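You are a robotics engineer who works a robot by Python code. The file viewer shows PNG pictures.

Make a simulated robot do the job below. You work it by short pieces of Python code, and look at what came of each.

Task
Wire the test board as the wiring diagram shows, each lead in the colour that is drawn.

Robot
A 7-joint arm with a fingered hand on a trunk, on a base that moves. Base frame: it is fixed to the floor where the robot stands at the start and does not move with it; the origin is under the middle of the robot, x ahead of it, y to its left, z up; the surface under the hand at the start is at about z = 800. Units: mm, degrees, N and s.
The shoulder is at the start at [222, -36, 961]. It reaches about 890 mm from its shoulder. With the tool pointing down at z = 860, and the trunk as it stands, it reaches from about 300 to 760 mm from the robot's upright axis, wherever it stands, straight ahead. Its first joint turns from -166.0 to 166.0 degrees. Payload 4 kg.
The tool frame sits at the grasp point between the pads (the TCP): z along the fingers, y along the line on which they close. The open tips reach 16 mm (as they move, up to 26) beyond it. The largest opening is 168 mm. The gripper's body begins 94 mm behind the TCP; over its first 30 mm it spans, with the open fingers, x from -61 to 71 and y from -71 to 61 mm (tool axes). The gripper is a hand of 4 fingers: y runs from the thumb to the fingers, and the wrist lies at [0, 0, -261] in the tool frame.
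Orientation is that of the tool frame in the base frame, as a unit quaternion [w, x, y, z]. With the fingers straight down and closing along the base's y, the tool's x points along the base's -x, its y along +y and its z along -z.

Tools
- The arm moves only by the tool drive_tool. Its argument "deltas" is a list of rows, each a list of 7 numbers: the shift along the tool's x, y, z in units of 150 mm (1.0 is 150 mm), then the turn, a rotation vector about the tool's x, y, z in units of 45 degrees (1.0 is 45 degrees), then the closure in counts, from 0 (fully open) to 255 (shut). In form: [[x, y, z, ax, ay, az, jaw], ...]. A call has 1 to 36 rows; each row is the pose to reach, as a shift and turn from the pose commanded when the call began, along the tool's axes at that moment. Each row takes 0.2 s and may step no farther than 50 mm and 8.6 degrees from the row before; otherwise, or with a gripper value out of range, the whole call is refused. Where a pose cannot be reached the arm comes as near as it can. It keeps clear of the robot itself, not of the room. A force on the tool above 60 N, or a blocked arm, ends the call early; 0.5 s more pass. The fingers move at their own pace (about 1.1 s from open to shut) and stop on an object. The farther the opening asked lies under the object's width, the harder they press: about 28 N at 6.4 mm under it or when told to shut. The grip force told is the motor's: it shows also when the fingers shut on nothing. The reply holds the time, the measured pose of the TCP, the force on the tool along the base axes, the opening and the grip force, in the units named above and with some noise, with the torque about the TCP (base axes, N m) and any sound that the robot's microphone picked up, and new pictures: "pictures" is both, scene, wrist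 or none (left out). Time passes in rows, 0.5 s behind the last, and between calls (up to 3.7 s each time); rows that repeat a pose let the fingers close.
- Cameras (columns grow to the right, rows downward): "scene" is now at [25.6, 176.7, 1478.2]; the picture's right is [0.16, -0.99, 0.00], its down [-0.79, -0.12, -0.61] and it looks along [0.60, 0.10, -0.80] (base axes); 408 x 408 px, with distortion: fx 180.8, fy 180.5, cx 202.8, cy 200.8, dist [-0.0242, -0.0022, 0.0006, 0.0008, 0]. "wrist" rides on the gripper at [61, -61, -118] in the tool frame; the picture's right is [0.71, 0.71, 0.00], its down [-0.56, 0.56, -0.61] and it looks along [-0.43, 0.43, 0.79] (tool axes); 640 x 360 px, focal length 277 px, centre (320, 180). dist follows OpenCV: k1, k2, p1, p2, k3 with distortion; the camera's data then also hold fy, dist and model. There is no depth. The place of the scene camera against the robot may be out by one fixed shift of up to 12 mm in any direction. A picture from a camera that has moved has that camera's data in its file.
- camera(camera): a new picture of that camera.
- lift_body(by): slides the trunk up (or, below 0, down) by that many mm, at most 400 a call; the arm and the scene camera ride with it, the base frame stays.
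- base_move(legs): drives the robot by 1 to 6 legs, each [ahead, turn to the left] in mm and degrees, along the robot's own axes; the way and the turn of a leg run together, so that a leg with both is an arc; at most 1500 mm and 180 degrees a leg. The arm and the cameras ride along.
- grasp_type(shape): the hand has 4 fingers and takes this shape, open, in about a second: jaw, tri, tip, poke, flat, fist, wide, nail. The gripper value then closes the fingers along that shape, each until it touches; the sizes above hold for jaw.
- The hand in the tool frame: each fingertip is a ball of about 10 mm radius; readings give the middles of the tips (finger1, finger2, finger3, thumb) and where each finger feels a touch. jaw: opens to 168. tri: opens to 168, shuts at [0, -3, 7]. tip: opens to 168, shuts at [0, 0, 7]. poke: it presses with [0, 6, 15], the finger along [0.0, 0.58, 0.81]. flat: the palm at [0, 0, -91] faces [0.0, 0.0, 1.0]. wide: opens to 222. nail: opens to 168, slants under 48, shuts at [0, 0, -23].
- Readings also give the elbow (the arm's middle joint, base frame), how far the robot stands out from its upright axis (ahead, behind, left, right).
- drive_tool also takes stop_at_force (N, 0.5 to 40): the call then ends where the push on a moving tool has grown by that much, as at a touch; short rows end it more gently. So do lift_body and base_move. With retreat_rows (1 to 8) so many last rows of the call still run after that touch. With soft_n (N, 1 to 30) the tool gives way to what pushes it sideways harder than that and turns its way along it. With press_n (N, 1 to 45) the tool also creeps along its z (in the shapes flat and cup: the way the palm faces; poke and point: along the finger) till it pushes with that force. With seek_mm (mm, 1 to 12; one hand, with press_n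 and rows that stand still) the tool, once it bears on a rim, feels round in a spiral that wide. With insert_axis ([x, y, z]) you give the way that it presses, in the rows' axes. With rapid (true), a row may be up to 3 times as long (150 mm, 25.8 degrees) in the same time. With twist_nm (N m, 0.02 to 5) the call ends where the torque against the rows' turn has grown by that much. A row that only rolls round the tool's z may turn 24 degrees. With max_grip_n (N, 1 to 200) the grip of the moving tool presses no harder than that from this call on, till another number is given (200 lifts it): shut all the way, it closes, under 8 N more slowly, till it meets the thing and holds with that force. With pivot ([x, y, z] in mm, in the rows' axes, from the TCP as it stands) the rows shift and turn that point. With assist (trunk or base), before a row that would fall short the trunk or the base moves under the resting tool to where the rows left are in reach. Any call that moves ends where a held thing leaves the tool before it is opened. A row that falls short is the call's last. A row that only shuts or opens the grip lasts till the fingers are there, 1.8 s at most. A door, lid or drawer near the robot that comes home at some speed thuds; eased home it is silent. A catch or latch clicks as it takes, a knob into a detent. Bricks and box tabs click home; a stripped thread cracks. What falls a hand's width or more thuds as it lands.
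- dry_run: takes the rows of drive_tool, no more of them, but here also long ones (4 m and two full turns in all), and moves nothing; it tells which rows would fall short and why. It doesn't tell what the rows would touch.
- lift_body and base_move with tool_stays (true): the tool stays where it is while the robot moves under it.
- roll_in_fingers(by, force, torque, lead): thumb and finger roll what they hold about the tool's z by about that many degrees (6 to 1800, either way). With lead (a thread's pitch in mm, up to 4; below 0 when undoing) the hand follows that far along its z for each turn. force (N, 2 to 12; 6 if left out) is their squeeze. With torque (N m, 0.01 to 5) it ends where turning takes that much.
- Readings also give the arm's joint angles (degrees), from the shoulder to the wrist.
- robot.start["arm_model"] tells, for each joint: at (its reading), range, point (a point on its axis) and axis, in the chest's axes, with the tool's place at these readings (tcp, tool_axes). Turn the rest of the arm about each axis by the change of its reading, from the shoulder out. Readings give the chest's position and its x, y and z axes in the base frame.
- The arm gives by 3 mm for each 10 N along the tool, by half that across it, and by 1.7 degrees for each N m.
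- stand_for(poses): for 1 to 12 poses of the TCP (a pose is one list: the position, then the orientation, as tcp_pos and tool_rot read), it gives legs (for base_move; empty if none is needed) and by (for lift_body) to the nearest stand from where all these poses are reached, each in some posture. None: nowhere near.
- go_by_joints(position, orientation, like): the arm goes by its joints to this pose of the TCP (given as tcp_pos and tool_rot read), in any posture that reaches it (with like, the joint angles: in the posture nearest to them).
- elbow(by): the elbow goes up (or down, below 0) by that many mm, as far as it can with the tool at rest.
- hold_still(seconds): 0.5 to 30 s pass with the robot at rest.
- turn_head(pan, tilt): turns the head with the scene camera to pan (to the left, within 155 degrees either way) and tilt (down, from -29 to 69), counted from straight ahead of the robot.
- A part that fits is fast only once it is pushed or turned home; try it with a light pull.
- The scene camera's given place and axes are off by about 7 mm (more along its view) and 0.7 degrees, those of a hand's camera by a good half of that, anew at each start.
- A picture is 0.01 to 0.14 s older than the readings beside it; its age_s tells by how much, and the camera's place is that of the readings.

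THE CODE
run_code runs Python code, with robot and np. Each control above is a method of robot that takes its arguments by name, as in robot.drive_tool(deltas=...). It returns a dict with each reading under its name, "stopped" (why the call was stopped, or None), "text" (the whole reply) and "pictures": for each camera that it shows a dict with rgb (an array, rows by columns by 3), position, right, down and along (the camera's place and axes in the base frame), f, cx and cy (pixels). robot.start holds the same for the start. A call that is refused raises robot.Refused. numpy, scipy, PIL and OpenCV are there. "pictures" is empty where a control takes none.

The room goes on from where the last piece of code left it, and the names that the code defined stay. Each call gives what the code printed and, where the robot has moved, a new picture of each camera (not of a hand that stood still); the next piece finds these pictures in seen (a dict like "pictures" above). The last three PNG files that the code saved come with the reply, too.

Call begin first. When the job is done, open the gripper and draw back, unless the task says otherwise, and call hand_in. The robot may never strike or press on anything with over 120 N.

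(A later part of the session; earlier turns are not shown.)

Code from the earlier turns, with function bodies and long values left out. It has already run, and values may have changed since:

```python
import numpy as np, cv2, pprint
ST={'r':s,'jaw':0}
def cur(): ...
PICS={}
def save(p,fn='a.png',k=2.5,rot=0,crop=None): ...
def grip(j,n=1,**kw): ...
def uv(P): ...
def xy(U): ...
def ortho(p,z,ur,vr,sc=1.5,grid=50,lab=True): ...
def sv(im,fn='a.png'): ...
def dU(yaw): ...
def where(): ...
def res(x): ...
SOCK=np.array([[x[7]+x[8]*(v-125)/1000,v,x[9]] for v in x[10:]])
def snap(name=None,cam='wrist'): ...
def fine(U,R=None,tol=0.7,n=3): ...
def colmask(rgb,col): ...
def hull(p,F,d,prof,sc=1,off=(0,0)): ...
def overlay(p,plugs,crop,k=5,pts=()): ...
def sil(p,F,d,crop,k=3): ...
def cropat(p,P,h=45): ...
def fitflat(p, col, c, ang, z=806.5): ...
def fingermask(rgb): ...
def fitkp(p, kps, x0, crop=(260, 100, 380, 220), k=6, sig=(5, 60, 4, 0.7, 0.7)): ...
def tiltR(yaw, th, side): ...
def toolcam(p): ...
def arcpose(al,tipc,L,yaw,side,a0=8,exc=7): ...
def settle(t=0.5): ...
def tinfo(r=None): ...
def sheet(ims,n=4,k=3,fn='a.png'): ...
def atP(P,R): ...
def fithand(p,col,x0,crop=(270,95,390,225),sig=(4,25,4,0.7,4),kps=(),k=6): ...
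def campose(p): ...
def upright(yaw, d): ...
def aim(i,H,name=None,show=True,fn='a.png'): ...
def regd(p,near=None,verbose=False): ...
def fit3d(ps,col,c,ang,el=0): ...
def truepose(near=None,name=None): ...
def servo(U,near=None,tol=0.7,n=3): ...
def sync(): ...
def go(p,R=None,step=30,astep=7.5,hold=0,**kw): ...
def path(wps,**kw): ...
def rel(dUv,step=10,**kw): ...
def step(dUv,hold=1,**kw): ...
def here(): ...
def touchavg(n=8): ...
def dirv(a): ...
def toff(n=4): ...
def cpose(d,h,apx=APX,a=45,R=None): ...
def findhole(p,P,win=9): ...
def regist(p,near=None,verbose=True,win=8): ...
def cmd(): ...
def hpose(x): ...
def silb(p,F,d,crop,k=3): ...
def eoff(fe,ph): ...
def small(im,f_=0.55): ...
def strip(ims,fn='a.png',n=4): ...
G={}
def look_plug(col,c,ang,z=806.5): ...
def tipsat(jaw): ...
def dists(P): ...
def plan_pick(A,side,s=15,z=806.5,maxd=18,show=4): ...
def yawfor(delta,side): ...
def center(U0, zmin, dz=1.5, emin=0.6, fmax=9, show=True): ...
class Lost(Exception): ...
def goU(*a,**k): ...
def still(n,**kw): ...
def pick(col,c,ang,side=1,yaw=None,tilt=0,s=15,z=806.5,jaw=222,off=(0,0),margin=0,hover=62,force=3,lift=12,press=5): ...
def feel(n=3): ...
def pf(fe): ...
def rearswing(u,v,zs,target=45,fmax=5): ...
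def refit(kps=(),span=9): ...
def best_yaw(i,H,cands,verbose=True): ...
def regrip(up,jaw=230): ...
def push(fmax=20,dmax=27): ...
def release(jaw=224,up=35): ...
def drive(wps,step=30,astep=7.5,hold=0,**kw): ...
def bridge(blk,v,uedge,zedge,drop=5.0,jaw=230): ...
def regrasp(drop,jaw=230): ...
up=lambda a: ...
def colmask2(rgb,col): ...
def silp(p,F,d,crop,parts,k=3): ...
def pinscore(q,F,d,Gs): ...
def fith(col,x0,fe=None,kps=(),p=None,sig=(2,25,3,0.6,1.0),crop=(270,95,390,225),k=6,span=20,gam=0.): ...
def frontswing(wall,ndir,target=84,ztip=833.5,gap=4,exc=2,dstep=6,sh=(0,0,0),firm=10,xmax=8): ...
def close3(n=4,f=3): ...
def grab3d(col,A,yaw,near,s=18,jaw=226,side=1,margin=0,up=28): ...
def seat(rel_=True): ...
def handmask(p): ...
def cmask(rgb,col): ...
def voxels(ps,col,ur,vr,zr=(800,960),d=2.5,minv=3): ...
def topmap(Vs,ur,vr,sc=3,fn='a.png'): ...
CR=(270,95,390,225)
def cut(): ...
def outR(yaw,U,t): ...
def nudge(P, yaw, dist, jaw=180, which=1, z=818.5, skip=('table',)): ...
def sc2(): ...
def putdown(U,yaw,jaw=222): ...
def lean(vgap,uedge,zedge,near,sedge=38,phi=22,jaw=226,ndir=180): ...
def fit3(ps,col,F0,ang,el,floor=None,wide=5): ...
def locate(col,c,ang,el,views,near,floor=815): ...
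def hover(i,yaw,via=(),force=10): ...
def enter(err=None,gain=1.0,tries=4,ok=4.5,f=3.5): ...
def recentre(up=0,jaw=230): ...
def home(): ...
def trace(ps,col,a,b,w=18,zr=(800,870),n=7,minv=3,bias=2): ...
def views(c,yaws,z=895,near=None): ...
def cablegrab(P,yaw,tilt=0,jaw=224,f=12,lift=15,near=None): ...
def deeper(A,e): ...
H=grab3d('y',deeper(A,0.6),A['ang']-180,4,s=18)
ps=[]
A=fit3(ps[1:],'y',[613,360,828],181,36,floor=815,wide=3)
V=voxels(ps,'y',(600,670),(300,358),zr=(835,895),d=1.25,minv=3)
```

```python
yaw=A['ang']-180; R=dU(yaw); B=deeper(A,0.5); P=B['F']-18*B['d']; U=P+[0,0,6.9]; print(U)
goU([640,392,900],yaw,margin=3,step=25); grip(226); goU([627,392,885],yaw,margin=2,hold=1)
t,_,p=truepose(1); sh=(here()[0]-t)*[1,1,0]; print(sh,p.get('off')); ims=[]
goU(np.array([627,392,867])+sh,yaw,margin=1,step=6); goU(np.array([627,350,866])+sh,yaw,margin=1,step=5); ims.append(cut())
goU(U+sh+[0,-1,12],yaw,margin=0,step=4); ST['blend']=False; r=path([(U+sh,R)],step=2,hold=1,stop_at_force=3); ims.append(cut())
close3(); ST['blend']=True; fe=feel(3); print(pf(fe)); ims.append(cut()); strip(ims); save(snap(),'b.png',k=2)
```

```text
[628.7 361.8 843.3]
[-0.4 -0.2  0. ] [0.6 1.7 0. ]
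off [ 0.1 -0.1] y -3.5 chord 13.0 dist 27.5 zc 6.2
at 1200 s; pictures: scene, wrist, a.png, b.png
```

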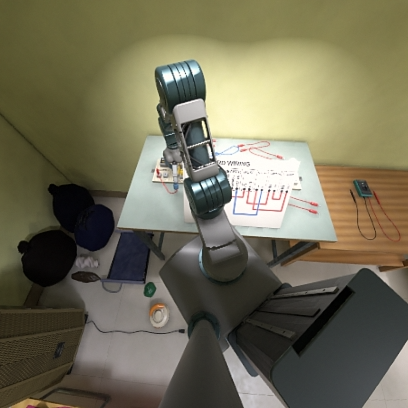

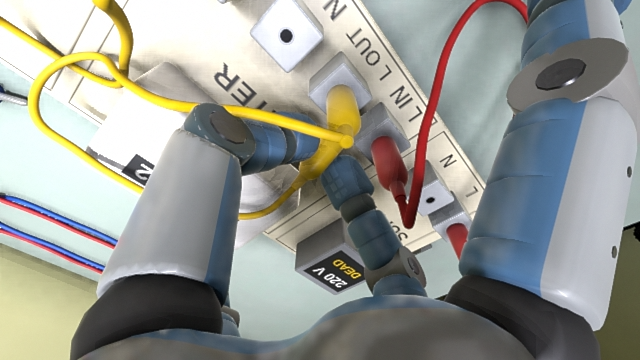

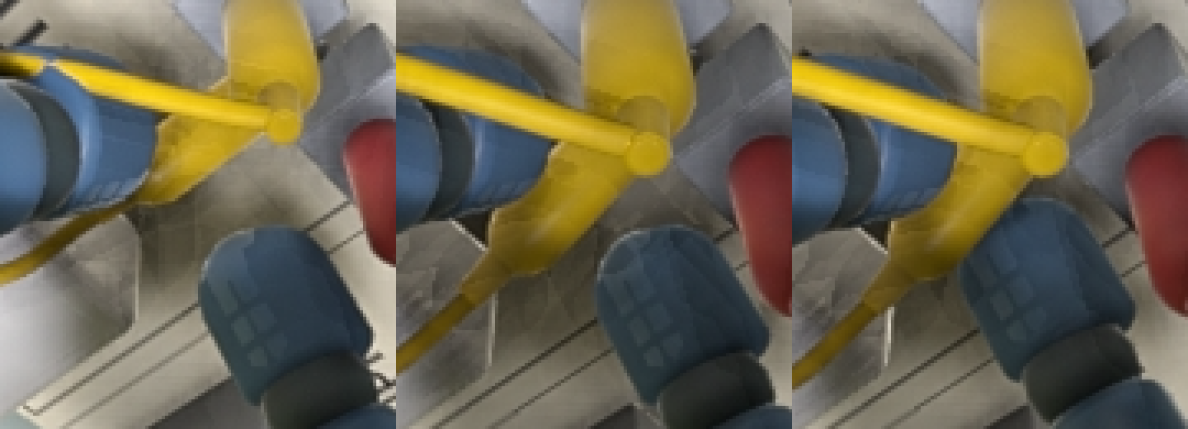

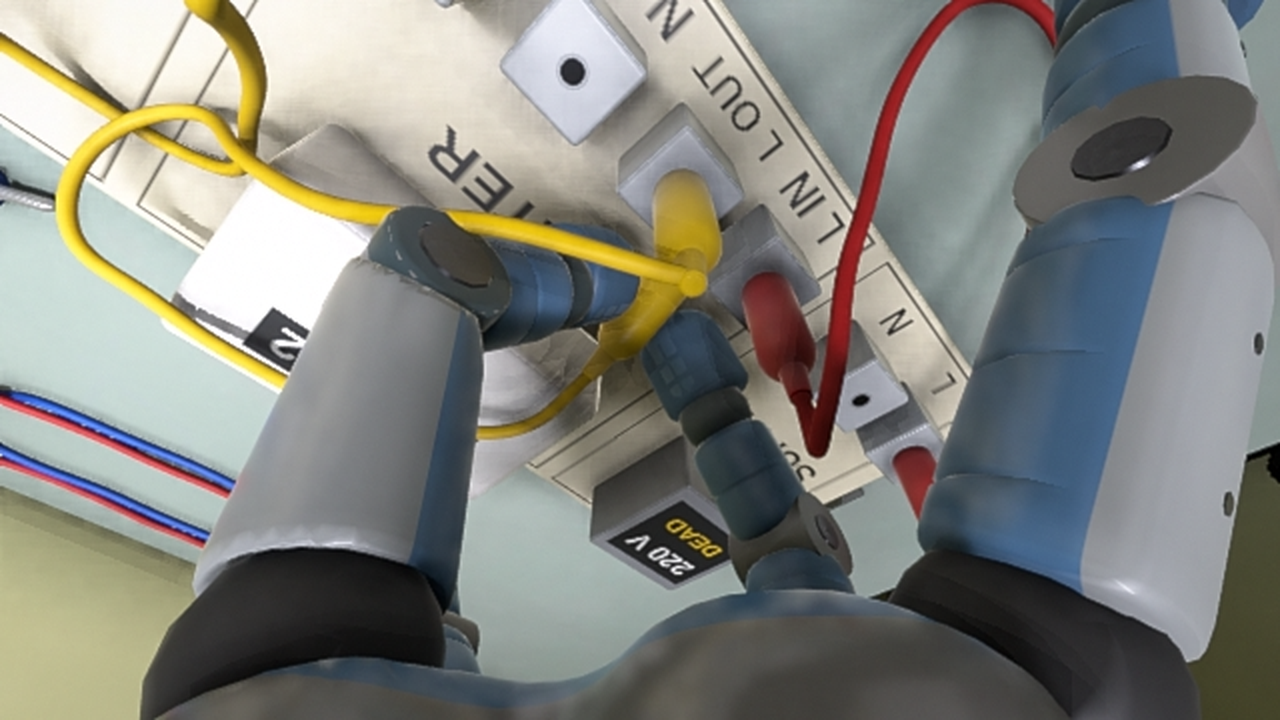

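```python
x=np.array([18,36,0,-3,0.]); F,d=hpose(x); G.update(col='y',side=1,H=dict(x=x,F=F,d=d,tip=F+16*d))
rel([7,0,6],step=3); rel([6,3,30],step=6); goU([645,420,885],0,step=10,margin=3,hold=1); H=refit(span=12)
H=frontswing((SOCK[1,0]+11.2,SOCK[1,1]-2),180,target=85,ztip=832,gap=3); where()
best_yaw(6,H,[-110,-100,-90,50,60,70,80,90,100,110]);
```

```text
refit [17.7 32.1  3.  -2.8 -1.6] tip [29.4 -1.1 23.4] off [-0.  -0.3] y -3.0 chord 11.8 dist 27.5 zc 6.2
  swing a38+0:30 s18 e-1 F0.5 | a44+0:36 s17 e-1 F0.6 | a50+0:41 s17 e-1 F0.6 | a56+0:48 s17 e-1 F0.8 | a62+0:57 s17 e-0 F0.2 | a68+0:61 s16 e-0 F0.6 | a74+0:69 s17 e0 F0.4 | a80+0:77 s16 e0 F0.8 | a84+0:80 s16 e0 F0.7 | a85+0:80 s16 e1 F0.8 | a85+1:81 s16 e1 F1.1 | a85+3:90 s16 e1 F0.9
  refit [16.3 83.1  1.6 -2.9  1.2] tip [ 2.7 -2.  39.1] off [-0. -1.] y -2.8 chord 11.7 dist 26.2 zc 6.1
t 1226.8 U [616.9 423.4 887.7] yaw -0.1 zaxis [ -0.1   0.  -57.3] F [-0.2  0.3  0.7] gap 9.5 gf 10.3 J [11.7, -7.4, 22.3, 115.0, -0.1, 42.8, -55.0] trunk 0.0 [(13.6, 'plugs', 'f1'), (31.3, 'socks', 'f1')]
   (-110, (3.9, 'meter', 'f0'), 15, np.float64(0.0))
   (-100, (5.9, 'plugs', 'f0'), 7, np.float64(0.1))
   (-90, (-10.0, 'plugs', 'f0'), -1, np.float64(0.3))
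   (50, (7.3, 'plugs', 'f3'), -115, np.float64(0.0))
   (60, (11.1, 'plugs', 'f3'), -123, np.float64(0.0))
   (70, (14.2, 'plugs', 'f3'), -132, np.float64(0.0))
   (80, (4.3, 'plugs', 'f2'), -141, np.float64(0.5))
   (90, (-4.2, 'plugs', 'f2'), -150, np.float64(0.4))
   (100, (11.8, 'plugs', 'f2'), -159, np.float64(0.3))
   (110, (14.8, 'plugs', 'f1'), -169, np.float64(0.3))
at 1227 s; pictures: scene, wrist, a.png
```

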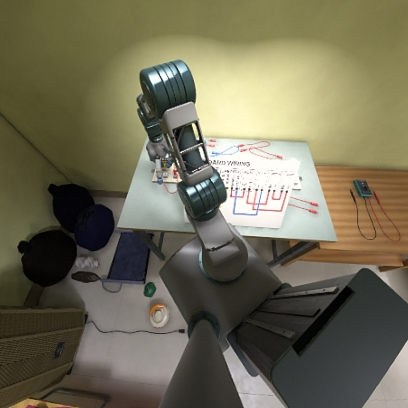

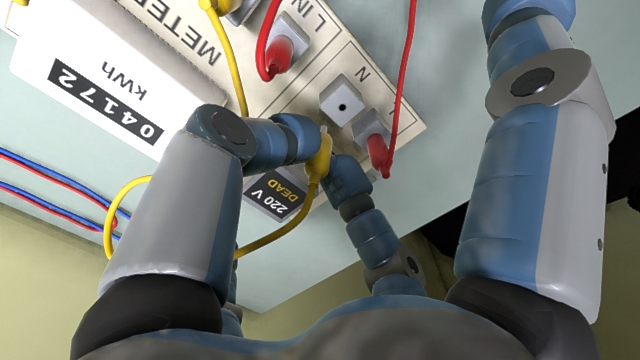

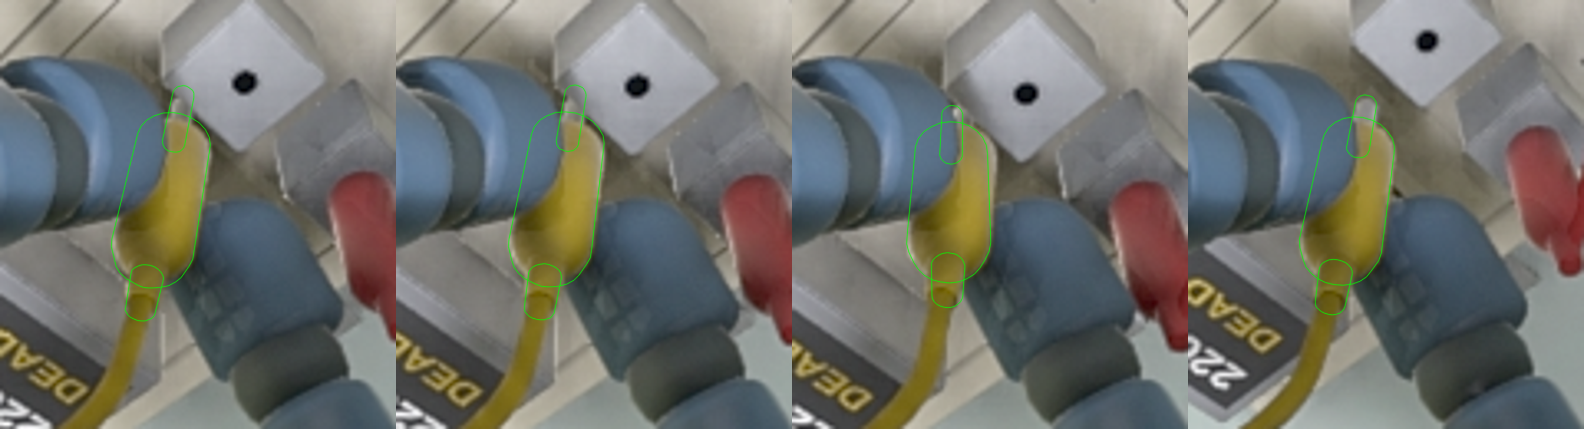

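```python
err=hover(6,65,via=[([640,420,965],0),([660,320,975],30),([650,240,965],65),([603,224,935],65)]); where(); save(snap(),'b.png',k=2)
```

```text
refit [14.  80.3  0.6 -3.3  1.5] tip [ 3.6 -3.  36.8] off [-0.3 -0.8] y -3.4 chord 11.8 dist 26.2 zc 6.1
  refit [ 8.3 63.3  1.8 -2.9  2.1] tip [ 9.  -2.1 29.5] off [-0.3 -1. ] y -3.3 chord 11.8 dist 26.2 zc 6.1
  holes [(6, [-0.0, -0.9])]
  tip - hole [-2.5 -5.9 19.5] plug dir [ -8.  -14.4 -54.9]
  refit [ 8.6 58.5 -3.3 -3.1 -0.2] tip [13.  -4.5 27.7] off [ 0.5 -0.9] y -3.0 chord 12.6 dist 26.2 zc 6.1
  holes [(6, [0.6, -0.6])]
  tip - hole [ 0.7 -5.1  7.5] plug dir [ -5.3 -20.5 -53.2]
t 1239.4 U [596.1 226.5 876.2] yaw 65.2 zaxis [  4.8   8.7 -56.4] F [-0.3 -1.3  8. ] gap 10.2 gf 9.8 J [45.4, -18.2, 6.1, 143.8, -8.3, 23.3, -139.4] trunk 0.0 [(18.4, 'plugs', 'f3'), (19.3, 'socks', 'f1')]
at 1239 s; pictures: scene, wrist, a.png, b.png
```

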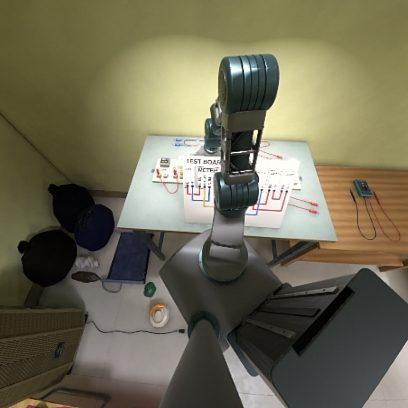

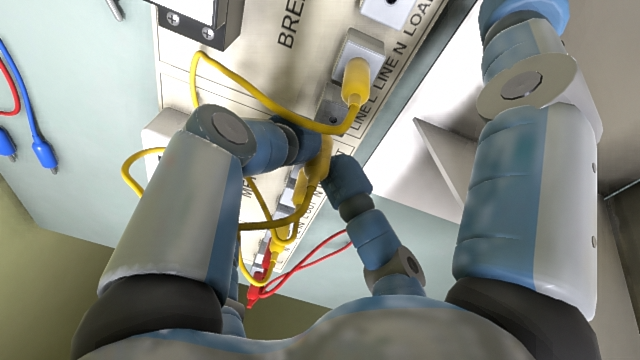

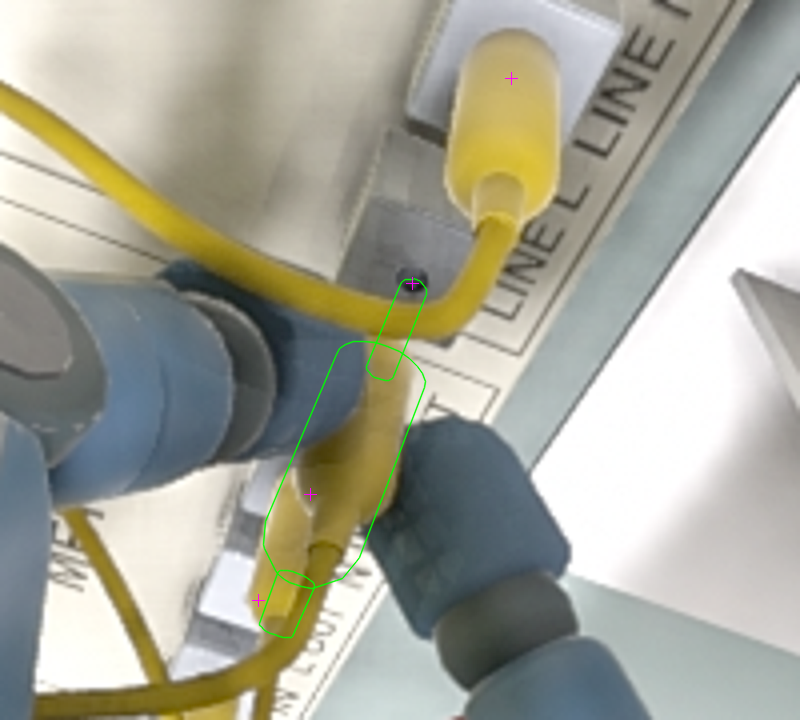

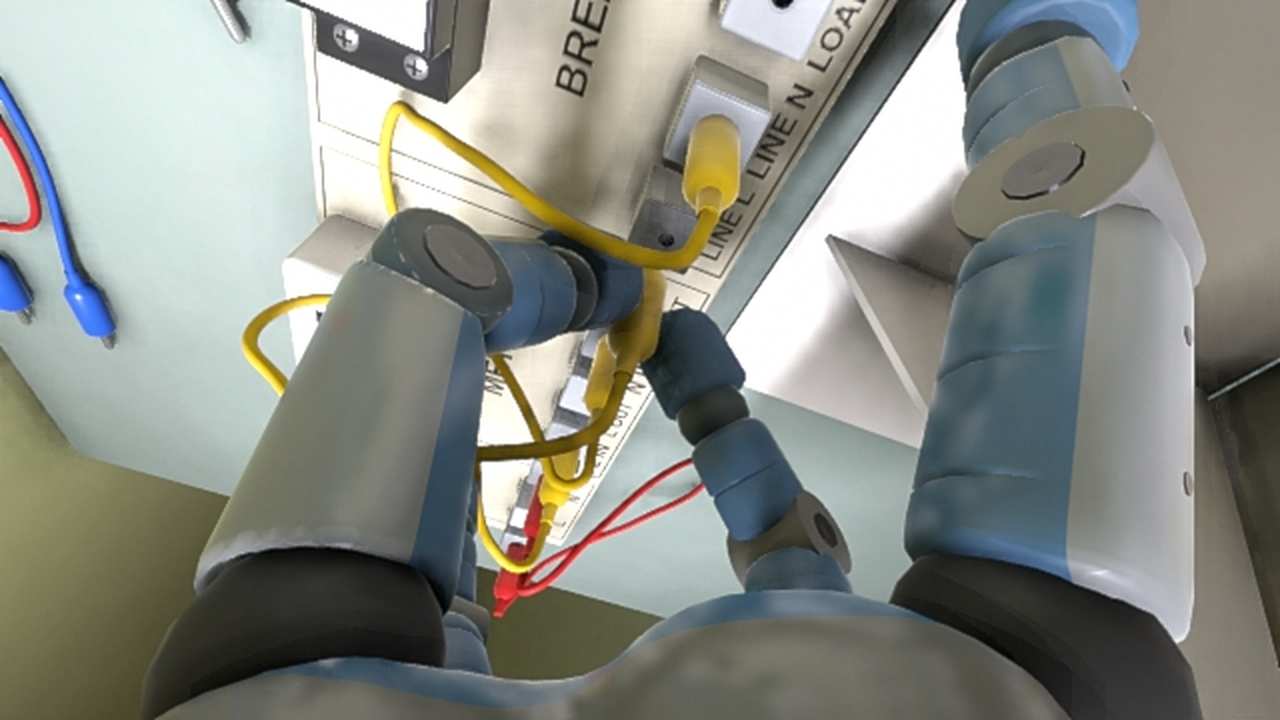

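```python
sync(); rel([0,0,16],step=4,hold=1); p=snap(); fe=feel(3); print(pf(fe))
x=np.array([16,83,1.5,-3,1.2]); F,d=hpose(x); G['H']=dict(x=x,F=F,d=d,tip=F+16*d)
sv(overlay(toolcam(p),[(F,d)],CR,k=6),'a.png'); where()
```

```text
off [-0.2 -1.2] y -3.0 chord 12.3 dist 26.2 zc 6.1
t 1241.7 U [596.7 228.1 890.3] yaw 65.2 zaxis [  4.7   8.7 -56.4] F [ 0.4 -0.3  0.7] gap 9.7 gf 10.2 J [45.4, -18.4, 3.3, 143.3, -8.5, 26.7, -138.8] trunk 0.0 [(22.7, 'plugs', 'f3'), (29.6, 'socks', 'f0')]
at 1242 s; pictures: scene, wrist, a.png
```

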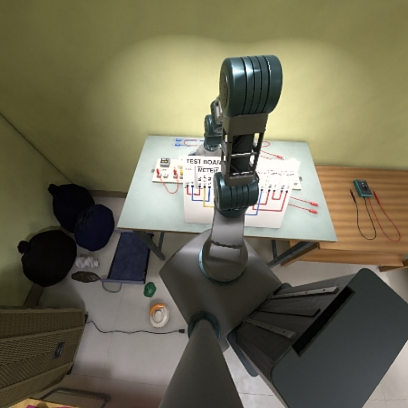

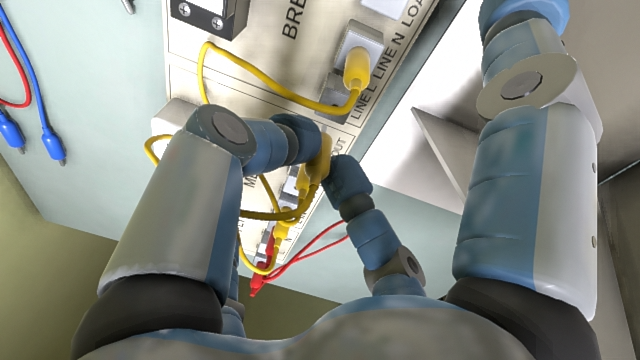

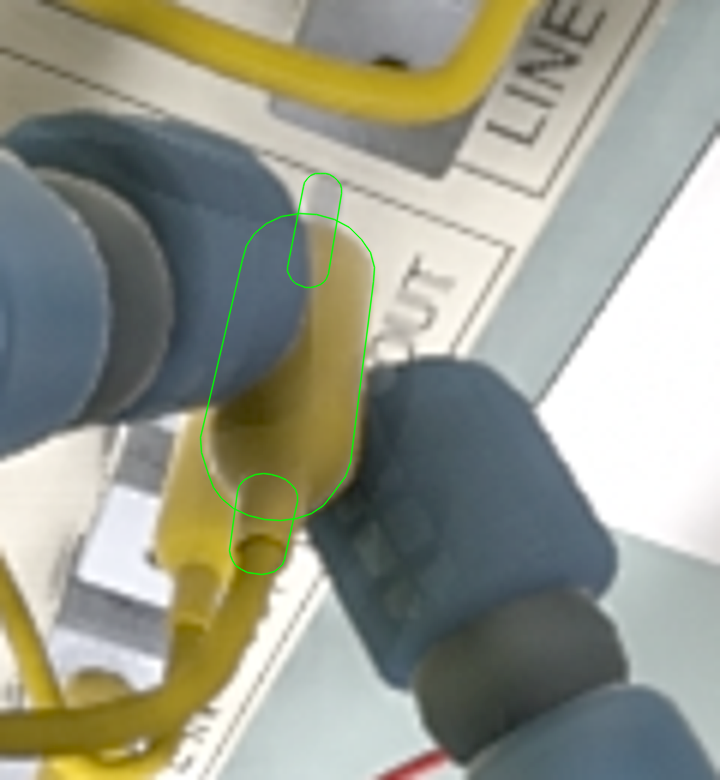

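```python
def safefit(tol=2.2):
    H0=G['H']; fe=feel(2)
    if fe is None: raise Lost('lost')
    H=fith(G['col'],H0['x'],fe,span=3,sig=(0.6,3,1.5,0.5,0.7),gam=None); dd=np.linalg.norm(H['tip']-H0['tip'])
    if dd<tol and abs(H['x'][1]-H0['x'][1])<5:
        x=(H['x']+H0['x'])/2; F,d=hpose(x); G['H']=dict(H,x=x,F=F,d=d,tip=F+16*d)
    else: print('  fit rejected',H['x'])
    return G['H']
def hover(i,yaw,via=(),force=10,fit=True):
    H=G['H']; grip(255,n=3,max_grip_n=force)
    for U,y in via: goU(U,y,step=15,astep=5,margin=4)
    R=upright(yaw,H['d']); goU(SOCK[i]+[0,0,26]-uv(R@H['tip']),R,step=15,astep=5,hold=1,margin=3)
    if fit: H=safefit()
    R=upright(yaw,H['d']); goU(SOCK[i]+[0,0,12]-uv(R@H['tip']),R,step=10,astep=4,hold=1,margin=3)
    if fit: H=safefit()
    err=aim(i,H,show=False); rel([-err[0],-err[1],5-err[2]],step=3,hold=1); err=aim(i,H,fn='a.png'); G['err']=err; G['i']=i; print('  x',H['x']); return err
err=hover(6,65,fit=False); where()
```

```text
holes []
  tip - hole [ 0.1 -0.5 10.5] plug dir [  0.1  -0.  -57.3]
  holes [(6, [-0.4, 3.7])]
  tip - hole [-0.6  3.   6.5] plug dir [  0.1   0.1 -57.3]
  x [16.  83.   1.5 -3.   1.2]
t 1244.7 U [593.1 222.  886.4] yaw 65.3 zaxis [  4.3   5.8 -56.8] F [-0.6  0.1  0.7] gap 9.7 gf 10.3 J [44.0, -19.1, 3.6, 143.6, -5.1, 27.0, -138.4] trunk 0.0 [(14.6, 'plugs', 'f3'), (28.6, 'card', 'neck')]
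at 1245 s; pictures: scene, wrist, a.png
```

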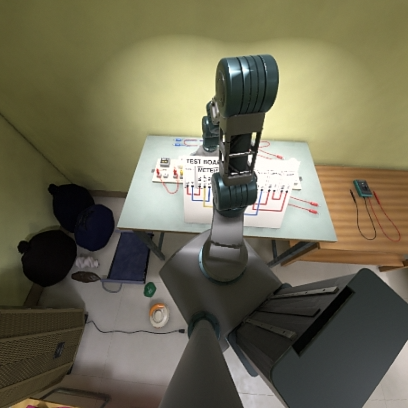

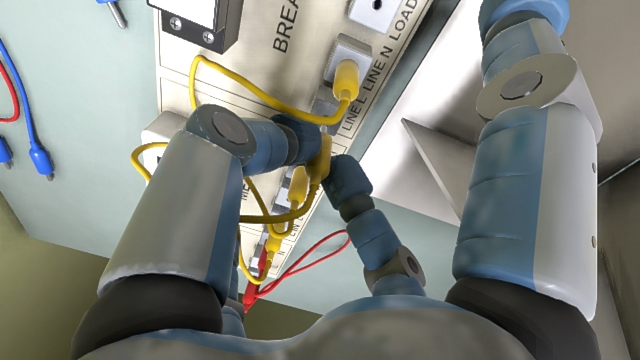

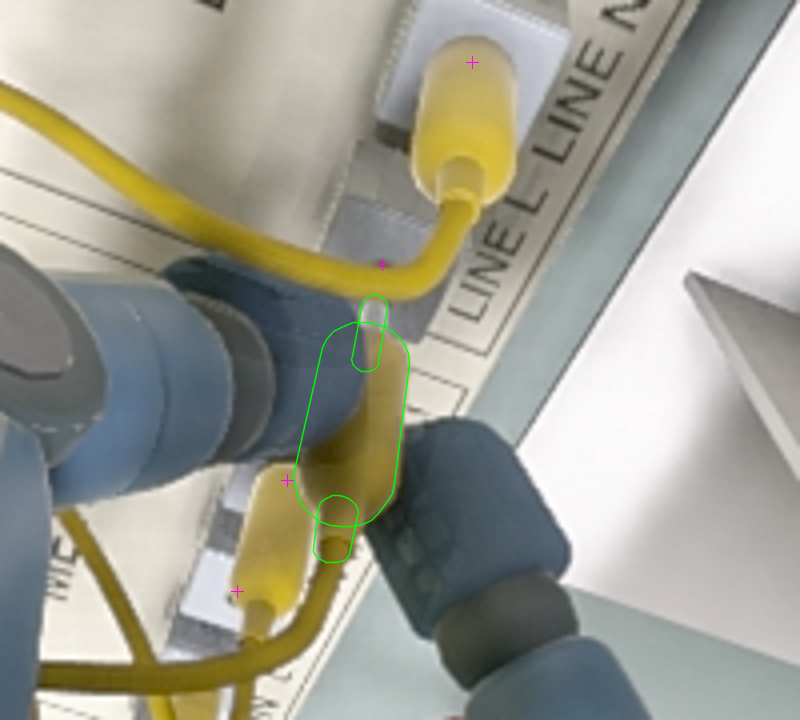

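```python
d=enter(err=[0.2,-0.3,6.3],tries=1)
```

```text
STOPPED stopped in row 19: the force on the tool changed by as much as was ask
  depth 6.1 F [-0.3 -0.1  0.5] off [-0.2 -0.5] y -2.6 chord 11.9 dist 26.2 zc 6.1
  holes []
  tip - hole [-0.1 -0.5 -7.2] plug dir [  0.1  -0.  -57.3]
at 1250 s; pictures: scene, wrist, a.png
```

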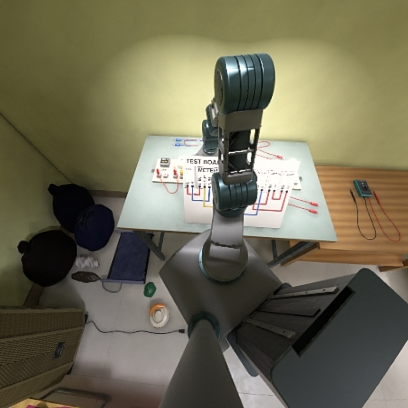

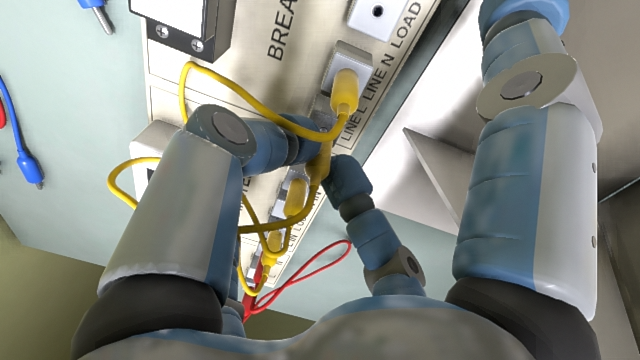

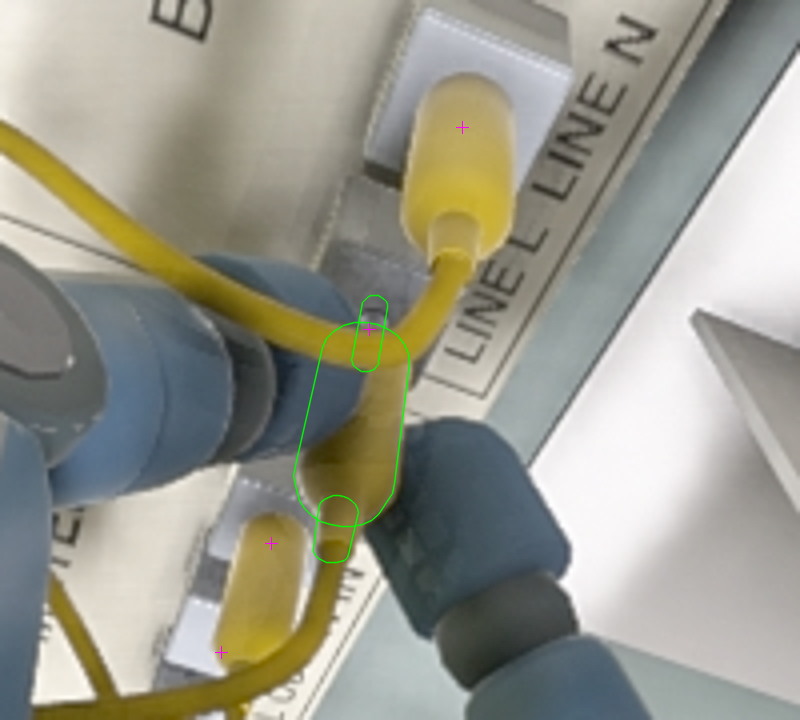

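```python
print(home())
```

```text
push (cmd depth, depth, Fz, Fside) [(8.1, 7.5, 3.2, 0.2), (10.1, 9.4, 2.8, 0.5), (12.1, 11.5, 4.7, 0.8), (14.1, 12.3, 6.4, 0.8), (16.1, 13.7, 8.2, 1.1), (18.1, 16.5, 8.3, 0.8), (20.1, 18.3, 8.6, 1.2), (22.1, 18.8, 13.1, 1.6), (24.1, 19.5, 16.5, 1.9), (26.1, 20.0, 21.3, 2.3)]
  touch [None, [0.3, 3.3, 5.7], None, [0.1, -9.3, 5.2]]
t 1263.4 U [592.6 222.4 894.3] yaw 65.1 zaxis [  4.2   5.3 -56.9] F [-0.2 -0.8  0.4] gap 36.8 gf 0.1 J [43.9, -19.5, 2.0, 143.0, -4.7, 29.5, -137.9] trunk 0.0 [(12.4, 'plugs', 'f3'), (28.2, 'gusL', 'f1')]
True
at 1263 s; pictures: scene, wrist, b.png
```

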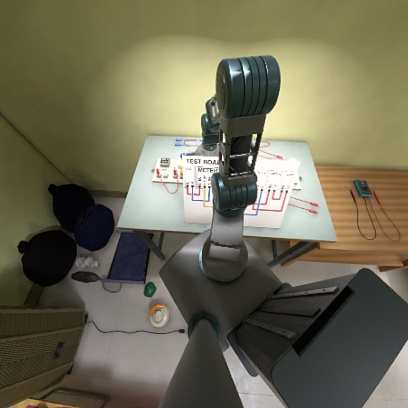

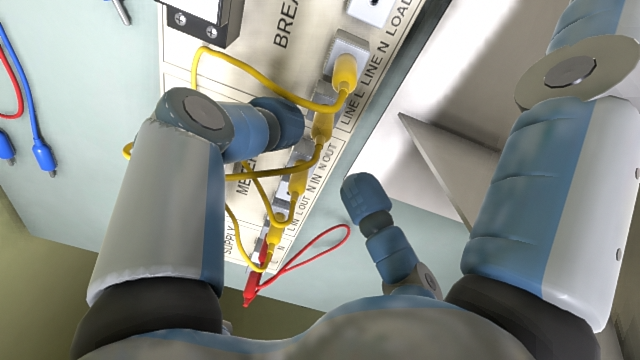

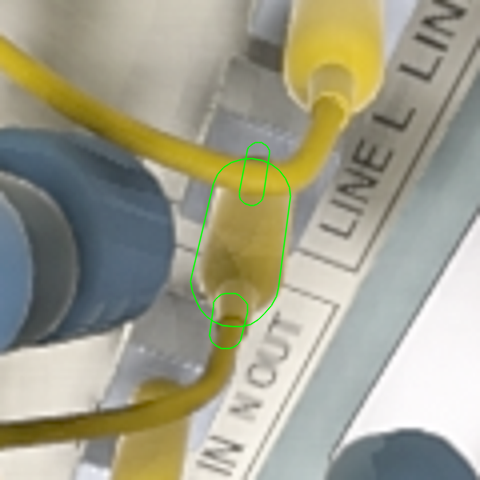

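```python
goU([610,225,965],65,step=12,margin=5); grip(165,max_grip_n=200); ps=[]
for U,y in [((660,260,1020),65),((690,290,1020),10),((700,300,1020),-50),((700,280,1020),-110)]:
    goU(U,y,step=25,hold=1); ps.append(snap())
Vy=voxels(ps,'y',(600,800),(160,420),zr=(815,960),minv=3); Vb=voxels(ps,'b',(720,900),(40,440),zr=(800,812),minv=2)
topmap([(Vy,(230,190,0)),(Vb,(0,60,220))],(560,910),(30,500),sc=2.5); sv(np.vstack([ps[1]['rgb'],ps[2]['rgb']]),'b.png')
```

```text
at 1273 s; pictures: scene, wrist, a.png, b.png
```

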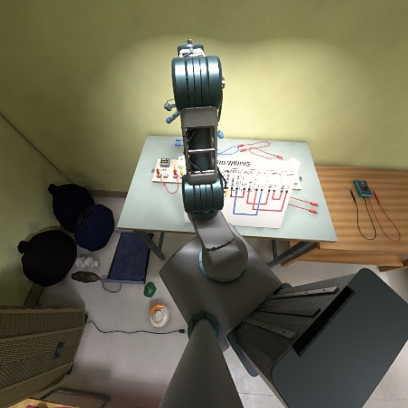

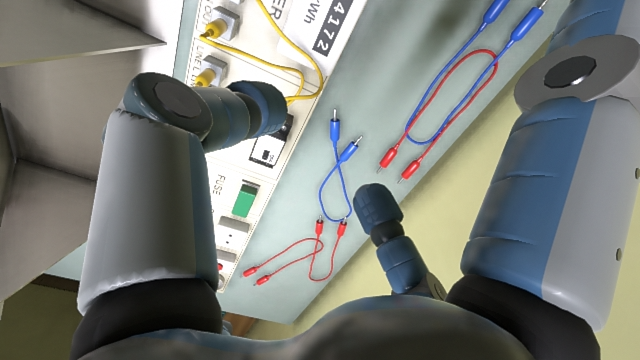

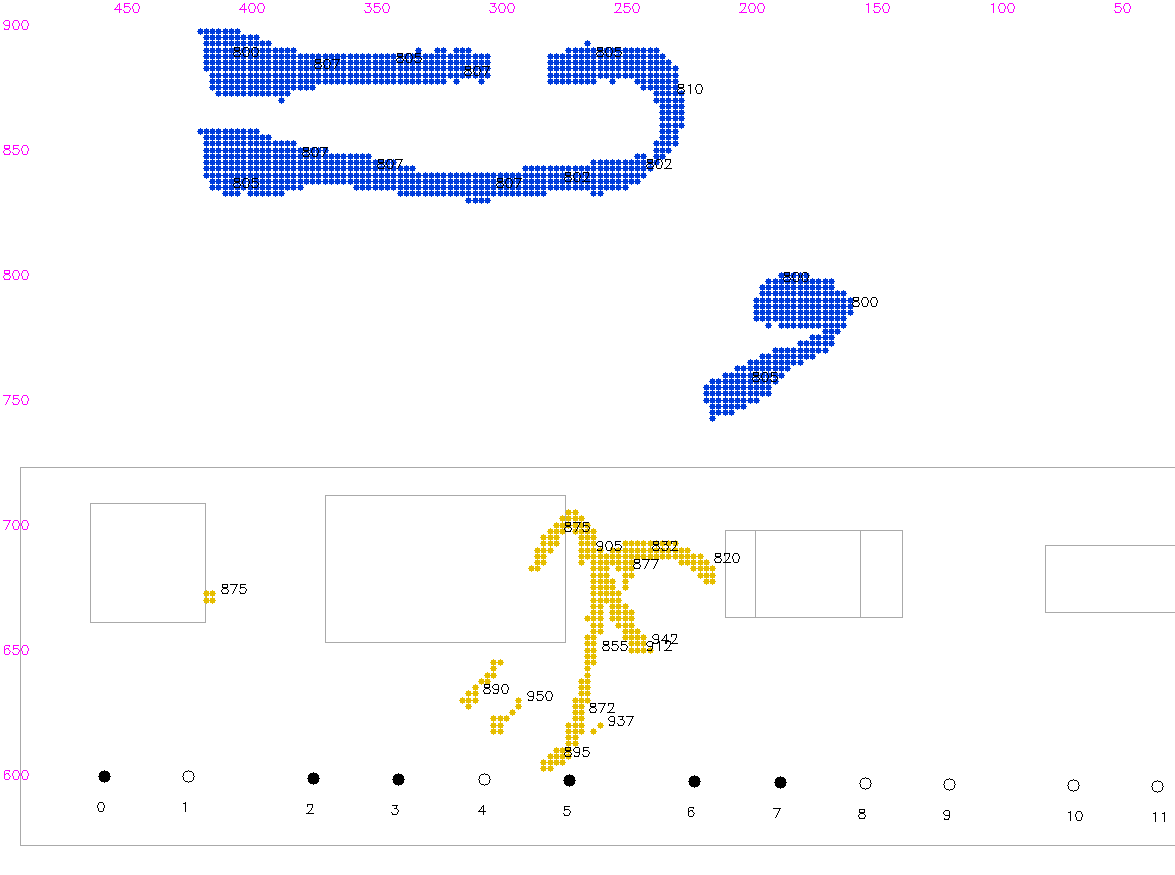

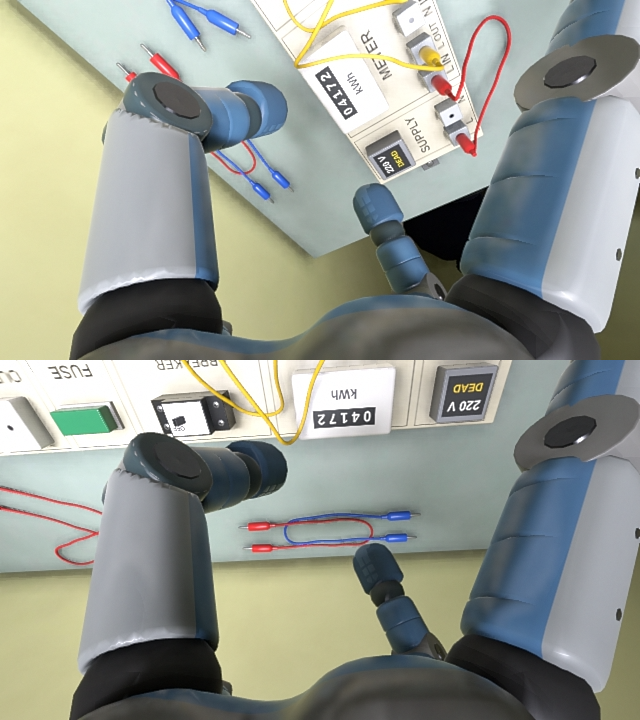

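```python
goU([785,175,885],-95,hold=1,step=25,margin=4); A=look_plug('b',(789,183),83); A2=fitflat(PICS['lp'],'b',(755,205),118); print(A2['F'],A2['ang'],A2['fill'])
sv(np.hstack([A['im'],A2['im']]),'a.png'); sv(ortho(PICS['lp'],805,(715,860),(130,260),sc=5,grid=10),'b.png')
```

```text
  plug F [793.1 194.2 806.5] ang 81.5 fill 0.91 cmd-cam [-1.7  1.6 -0.3]
[751.3 215.1 806.5] 116.89432948521123 0.8944225563249528
at 1275 s; pictures: scene, wrist, a.png, b.png
```

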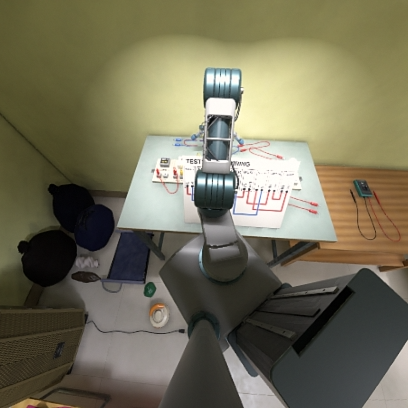

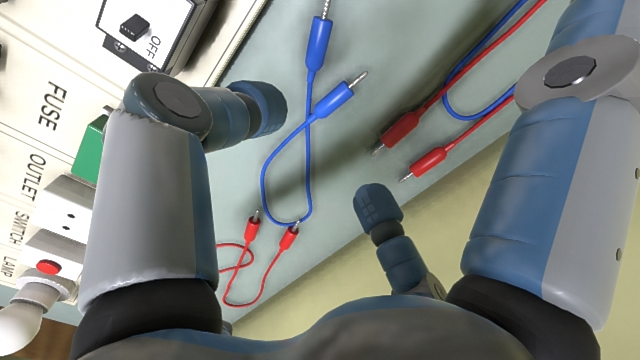

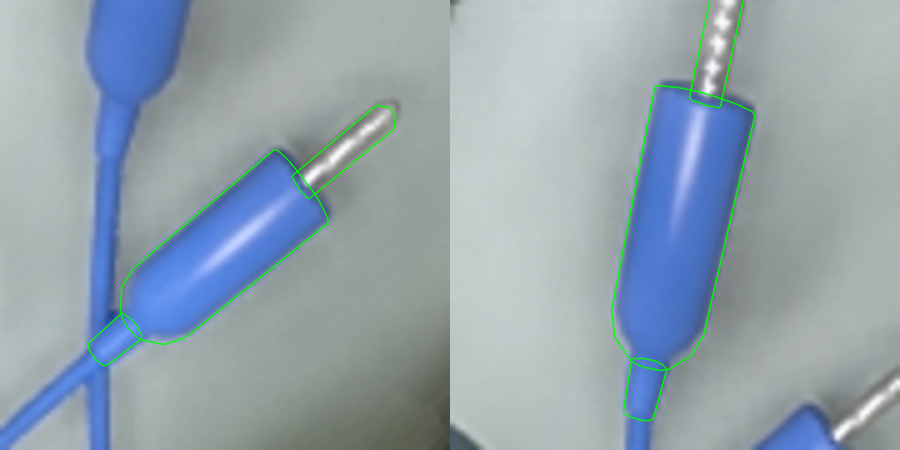

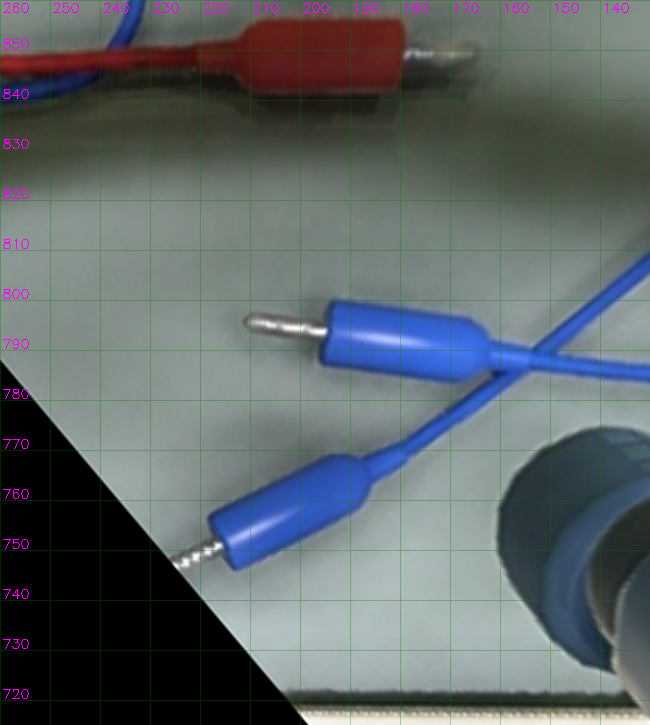

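```python
def poke(path_,yaw,which=-1,jaw=190,z=818.5,sh=(0,0,0)):
    # lead one open fingertip (which=1 finger, -1 thumb) along points on the table
    y=uv(dU(yaw)[:,1])*which; r_=9.3+(255-jaw)*0.33; Us=[np.r_[P,z]-r_*y+sh for P in path_]
    grip(jaw,max_grip_n=200); goU(Us[0]+[0,0,24],yaw,margin=2,step=15,hold=1); goU(Us[0]+[0,0,6],yaw,margin=0,step=6)
    rel([0,0,-9],step=1.2,stop_at_force=2); print('  down at',uv(cur()[0])); rel([0,0,1.2]); z=here()[0][2]
    for U in Us[1:]: go(xy([U[0],U[1],z]),None,step=3,stop_at_force=6)
    d=Us[-2]-Us[-1]; rel(3*d/np.linalg.norm(d)); rel([0,0,30],step=10); grip(165)
poke([(778,203.5),(791,190)],-95,jaw=215,sh=A['shift'])
goU([795,175,880],-110,hold=1,margin=4); A=look_plug('b',(800,178),65); sv(ortho(PICS['lp'],805,(715,860),(130,260),sc=5,grid=10),'b.png')
```

```text
STOPPED stopped in row 8: the force on the tool changed by as much as was aske
  down at [798.6 203.4 817.5]
  plug F [802.3 187.6 806.5] ang 69.2 fill 0.89 cmd-cam [ 1.3 -0.2 -0.2]
at 1287 s; pictures: scene, wrist, b.png
```

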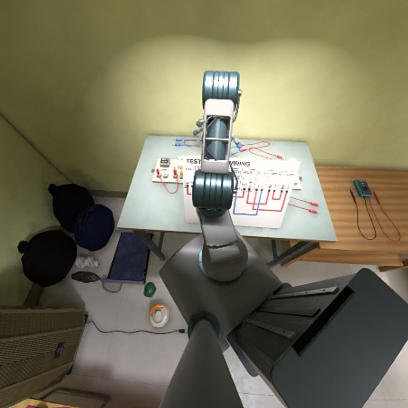

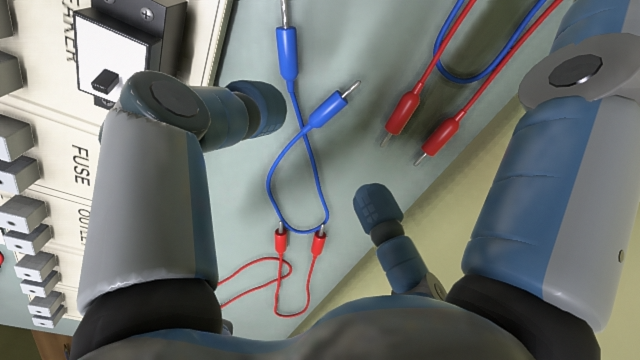

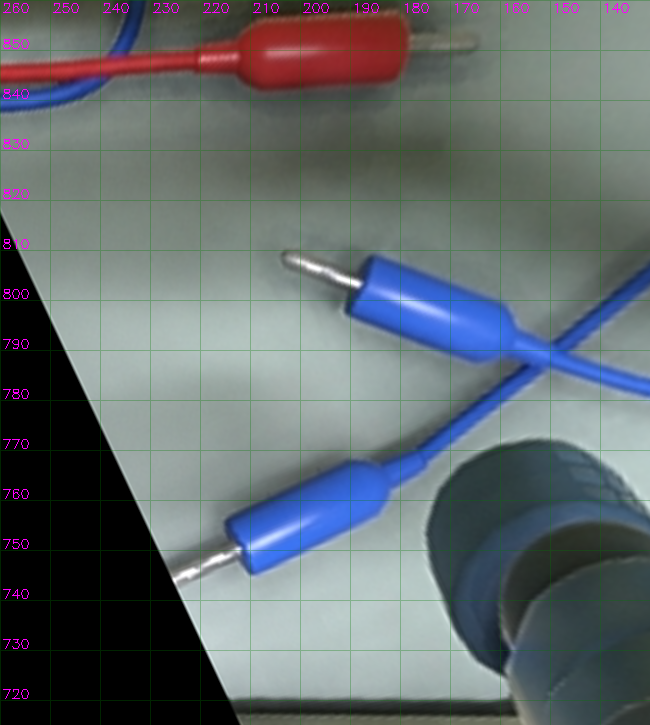

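```python
H=pick('b',(797,174),69,side=1,s=13,jaw=225,press=6)
if G['fe']['off'][1]<3.4:
    goU([795,170,885],-110,step=10,margin=2); goU([775,110,895],-60,step=10,astep=4,margin=3); goU([745,60,895],-5,step=10,astep=4,margin=3); goU([660,54,885],0,step=10,astep=4,margin=3,hold=1); H=refit(); save(H['p'],'b.png',k=2); sv(H['im'],'c.png')
```

```text
plug F [802.4 188.1 806.5] ang 68.7 fill 0.9 cmd-cam [ 1.3 -0.7 -0.1]
  clear [(23.7, 'board', 'f2'), (35.1, 'brktop', 'f3'), (38.1, 'breaker', 'f3')]
STOPPED stopped in row 8: the force on the tool changed by as much as was aske
  down at [798.7 175.  817.3] [None, None, None, [-1.1, -20.1, 18.0]]
  press [-0.2 -0.2  2.5] [None, [-1.3, 18.4, 17.7], None, None]
  press [-0.6  0.4  5.2] [None, [-0.6, 19.7, 17.7], None, [-1.5, -19.2, 17.4]]
  gap 10.9 gf 3.4 tips [-0.1, 14.3, 6.6] [-0.1, -13.4, 5.8] idle [112.8, -0.4, -3.6] touch [None, [-0.3, 8.7, 11.7], None, [0.5, -9.7, 13.0]] meanF [0.3, 0.17, 3.64]
  gap 10.9 gf 3.3 tips [-0.1, 14.3, 6.6] [-0.1, -13.4, 5.8] idle [112.8, -0.4, -3.6] touch [None, [0.5, 6.0, 8.5], None, [-0.3, -5.3, 7.9]] meanF [-0.34, -0.05, -0.06]
  held [12.7  0.6  1.   0.2  3. ] off [0.  1.5] chord 11.35
  refit [ 11.8 -14.3  -0.9  -0.2   4.5] tip [28.1 -0.6  4.4] off [-0.1  1.9] y -0.2 chord 11.6 dist 27.7 zc 6.2
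at 1313 s; pictures: scene, wrist, a.png, b.png, c.png
```

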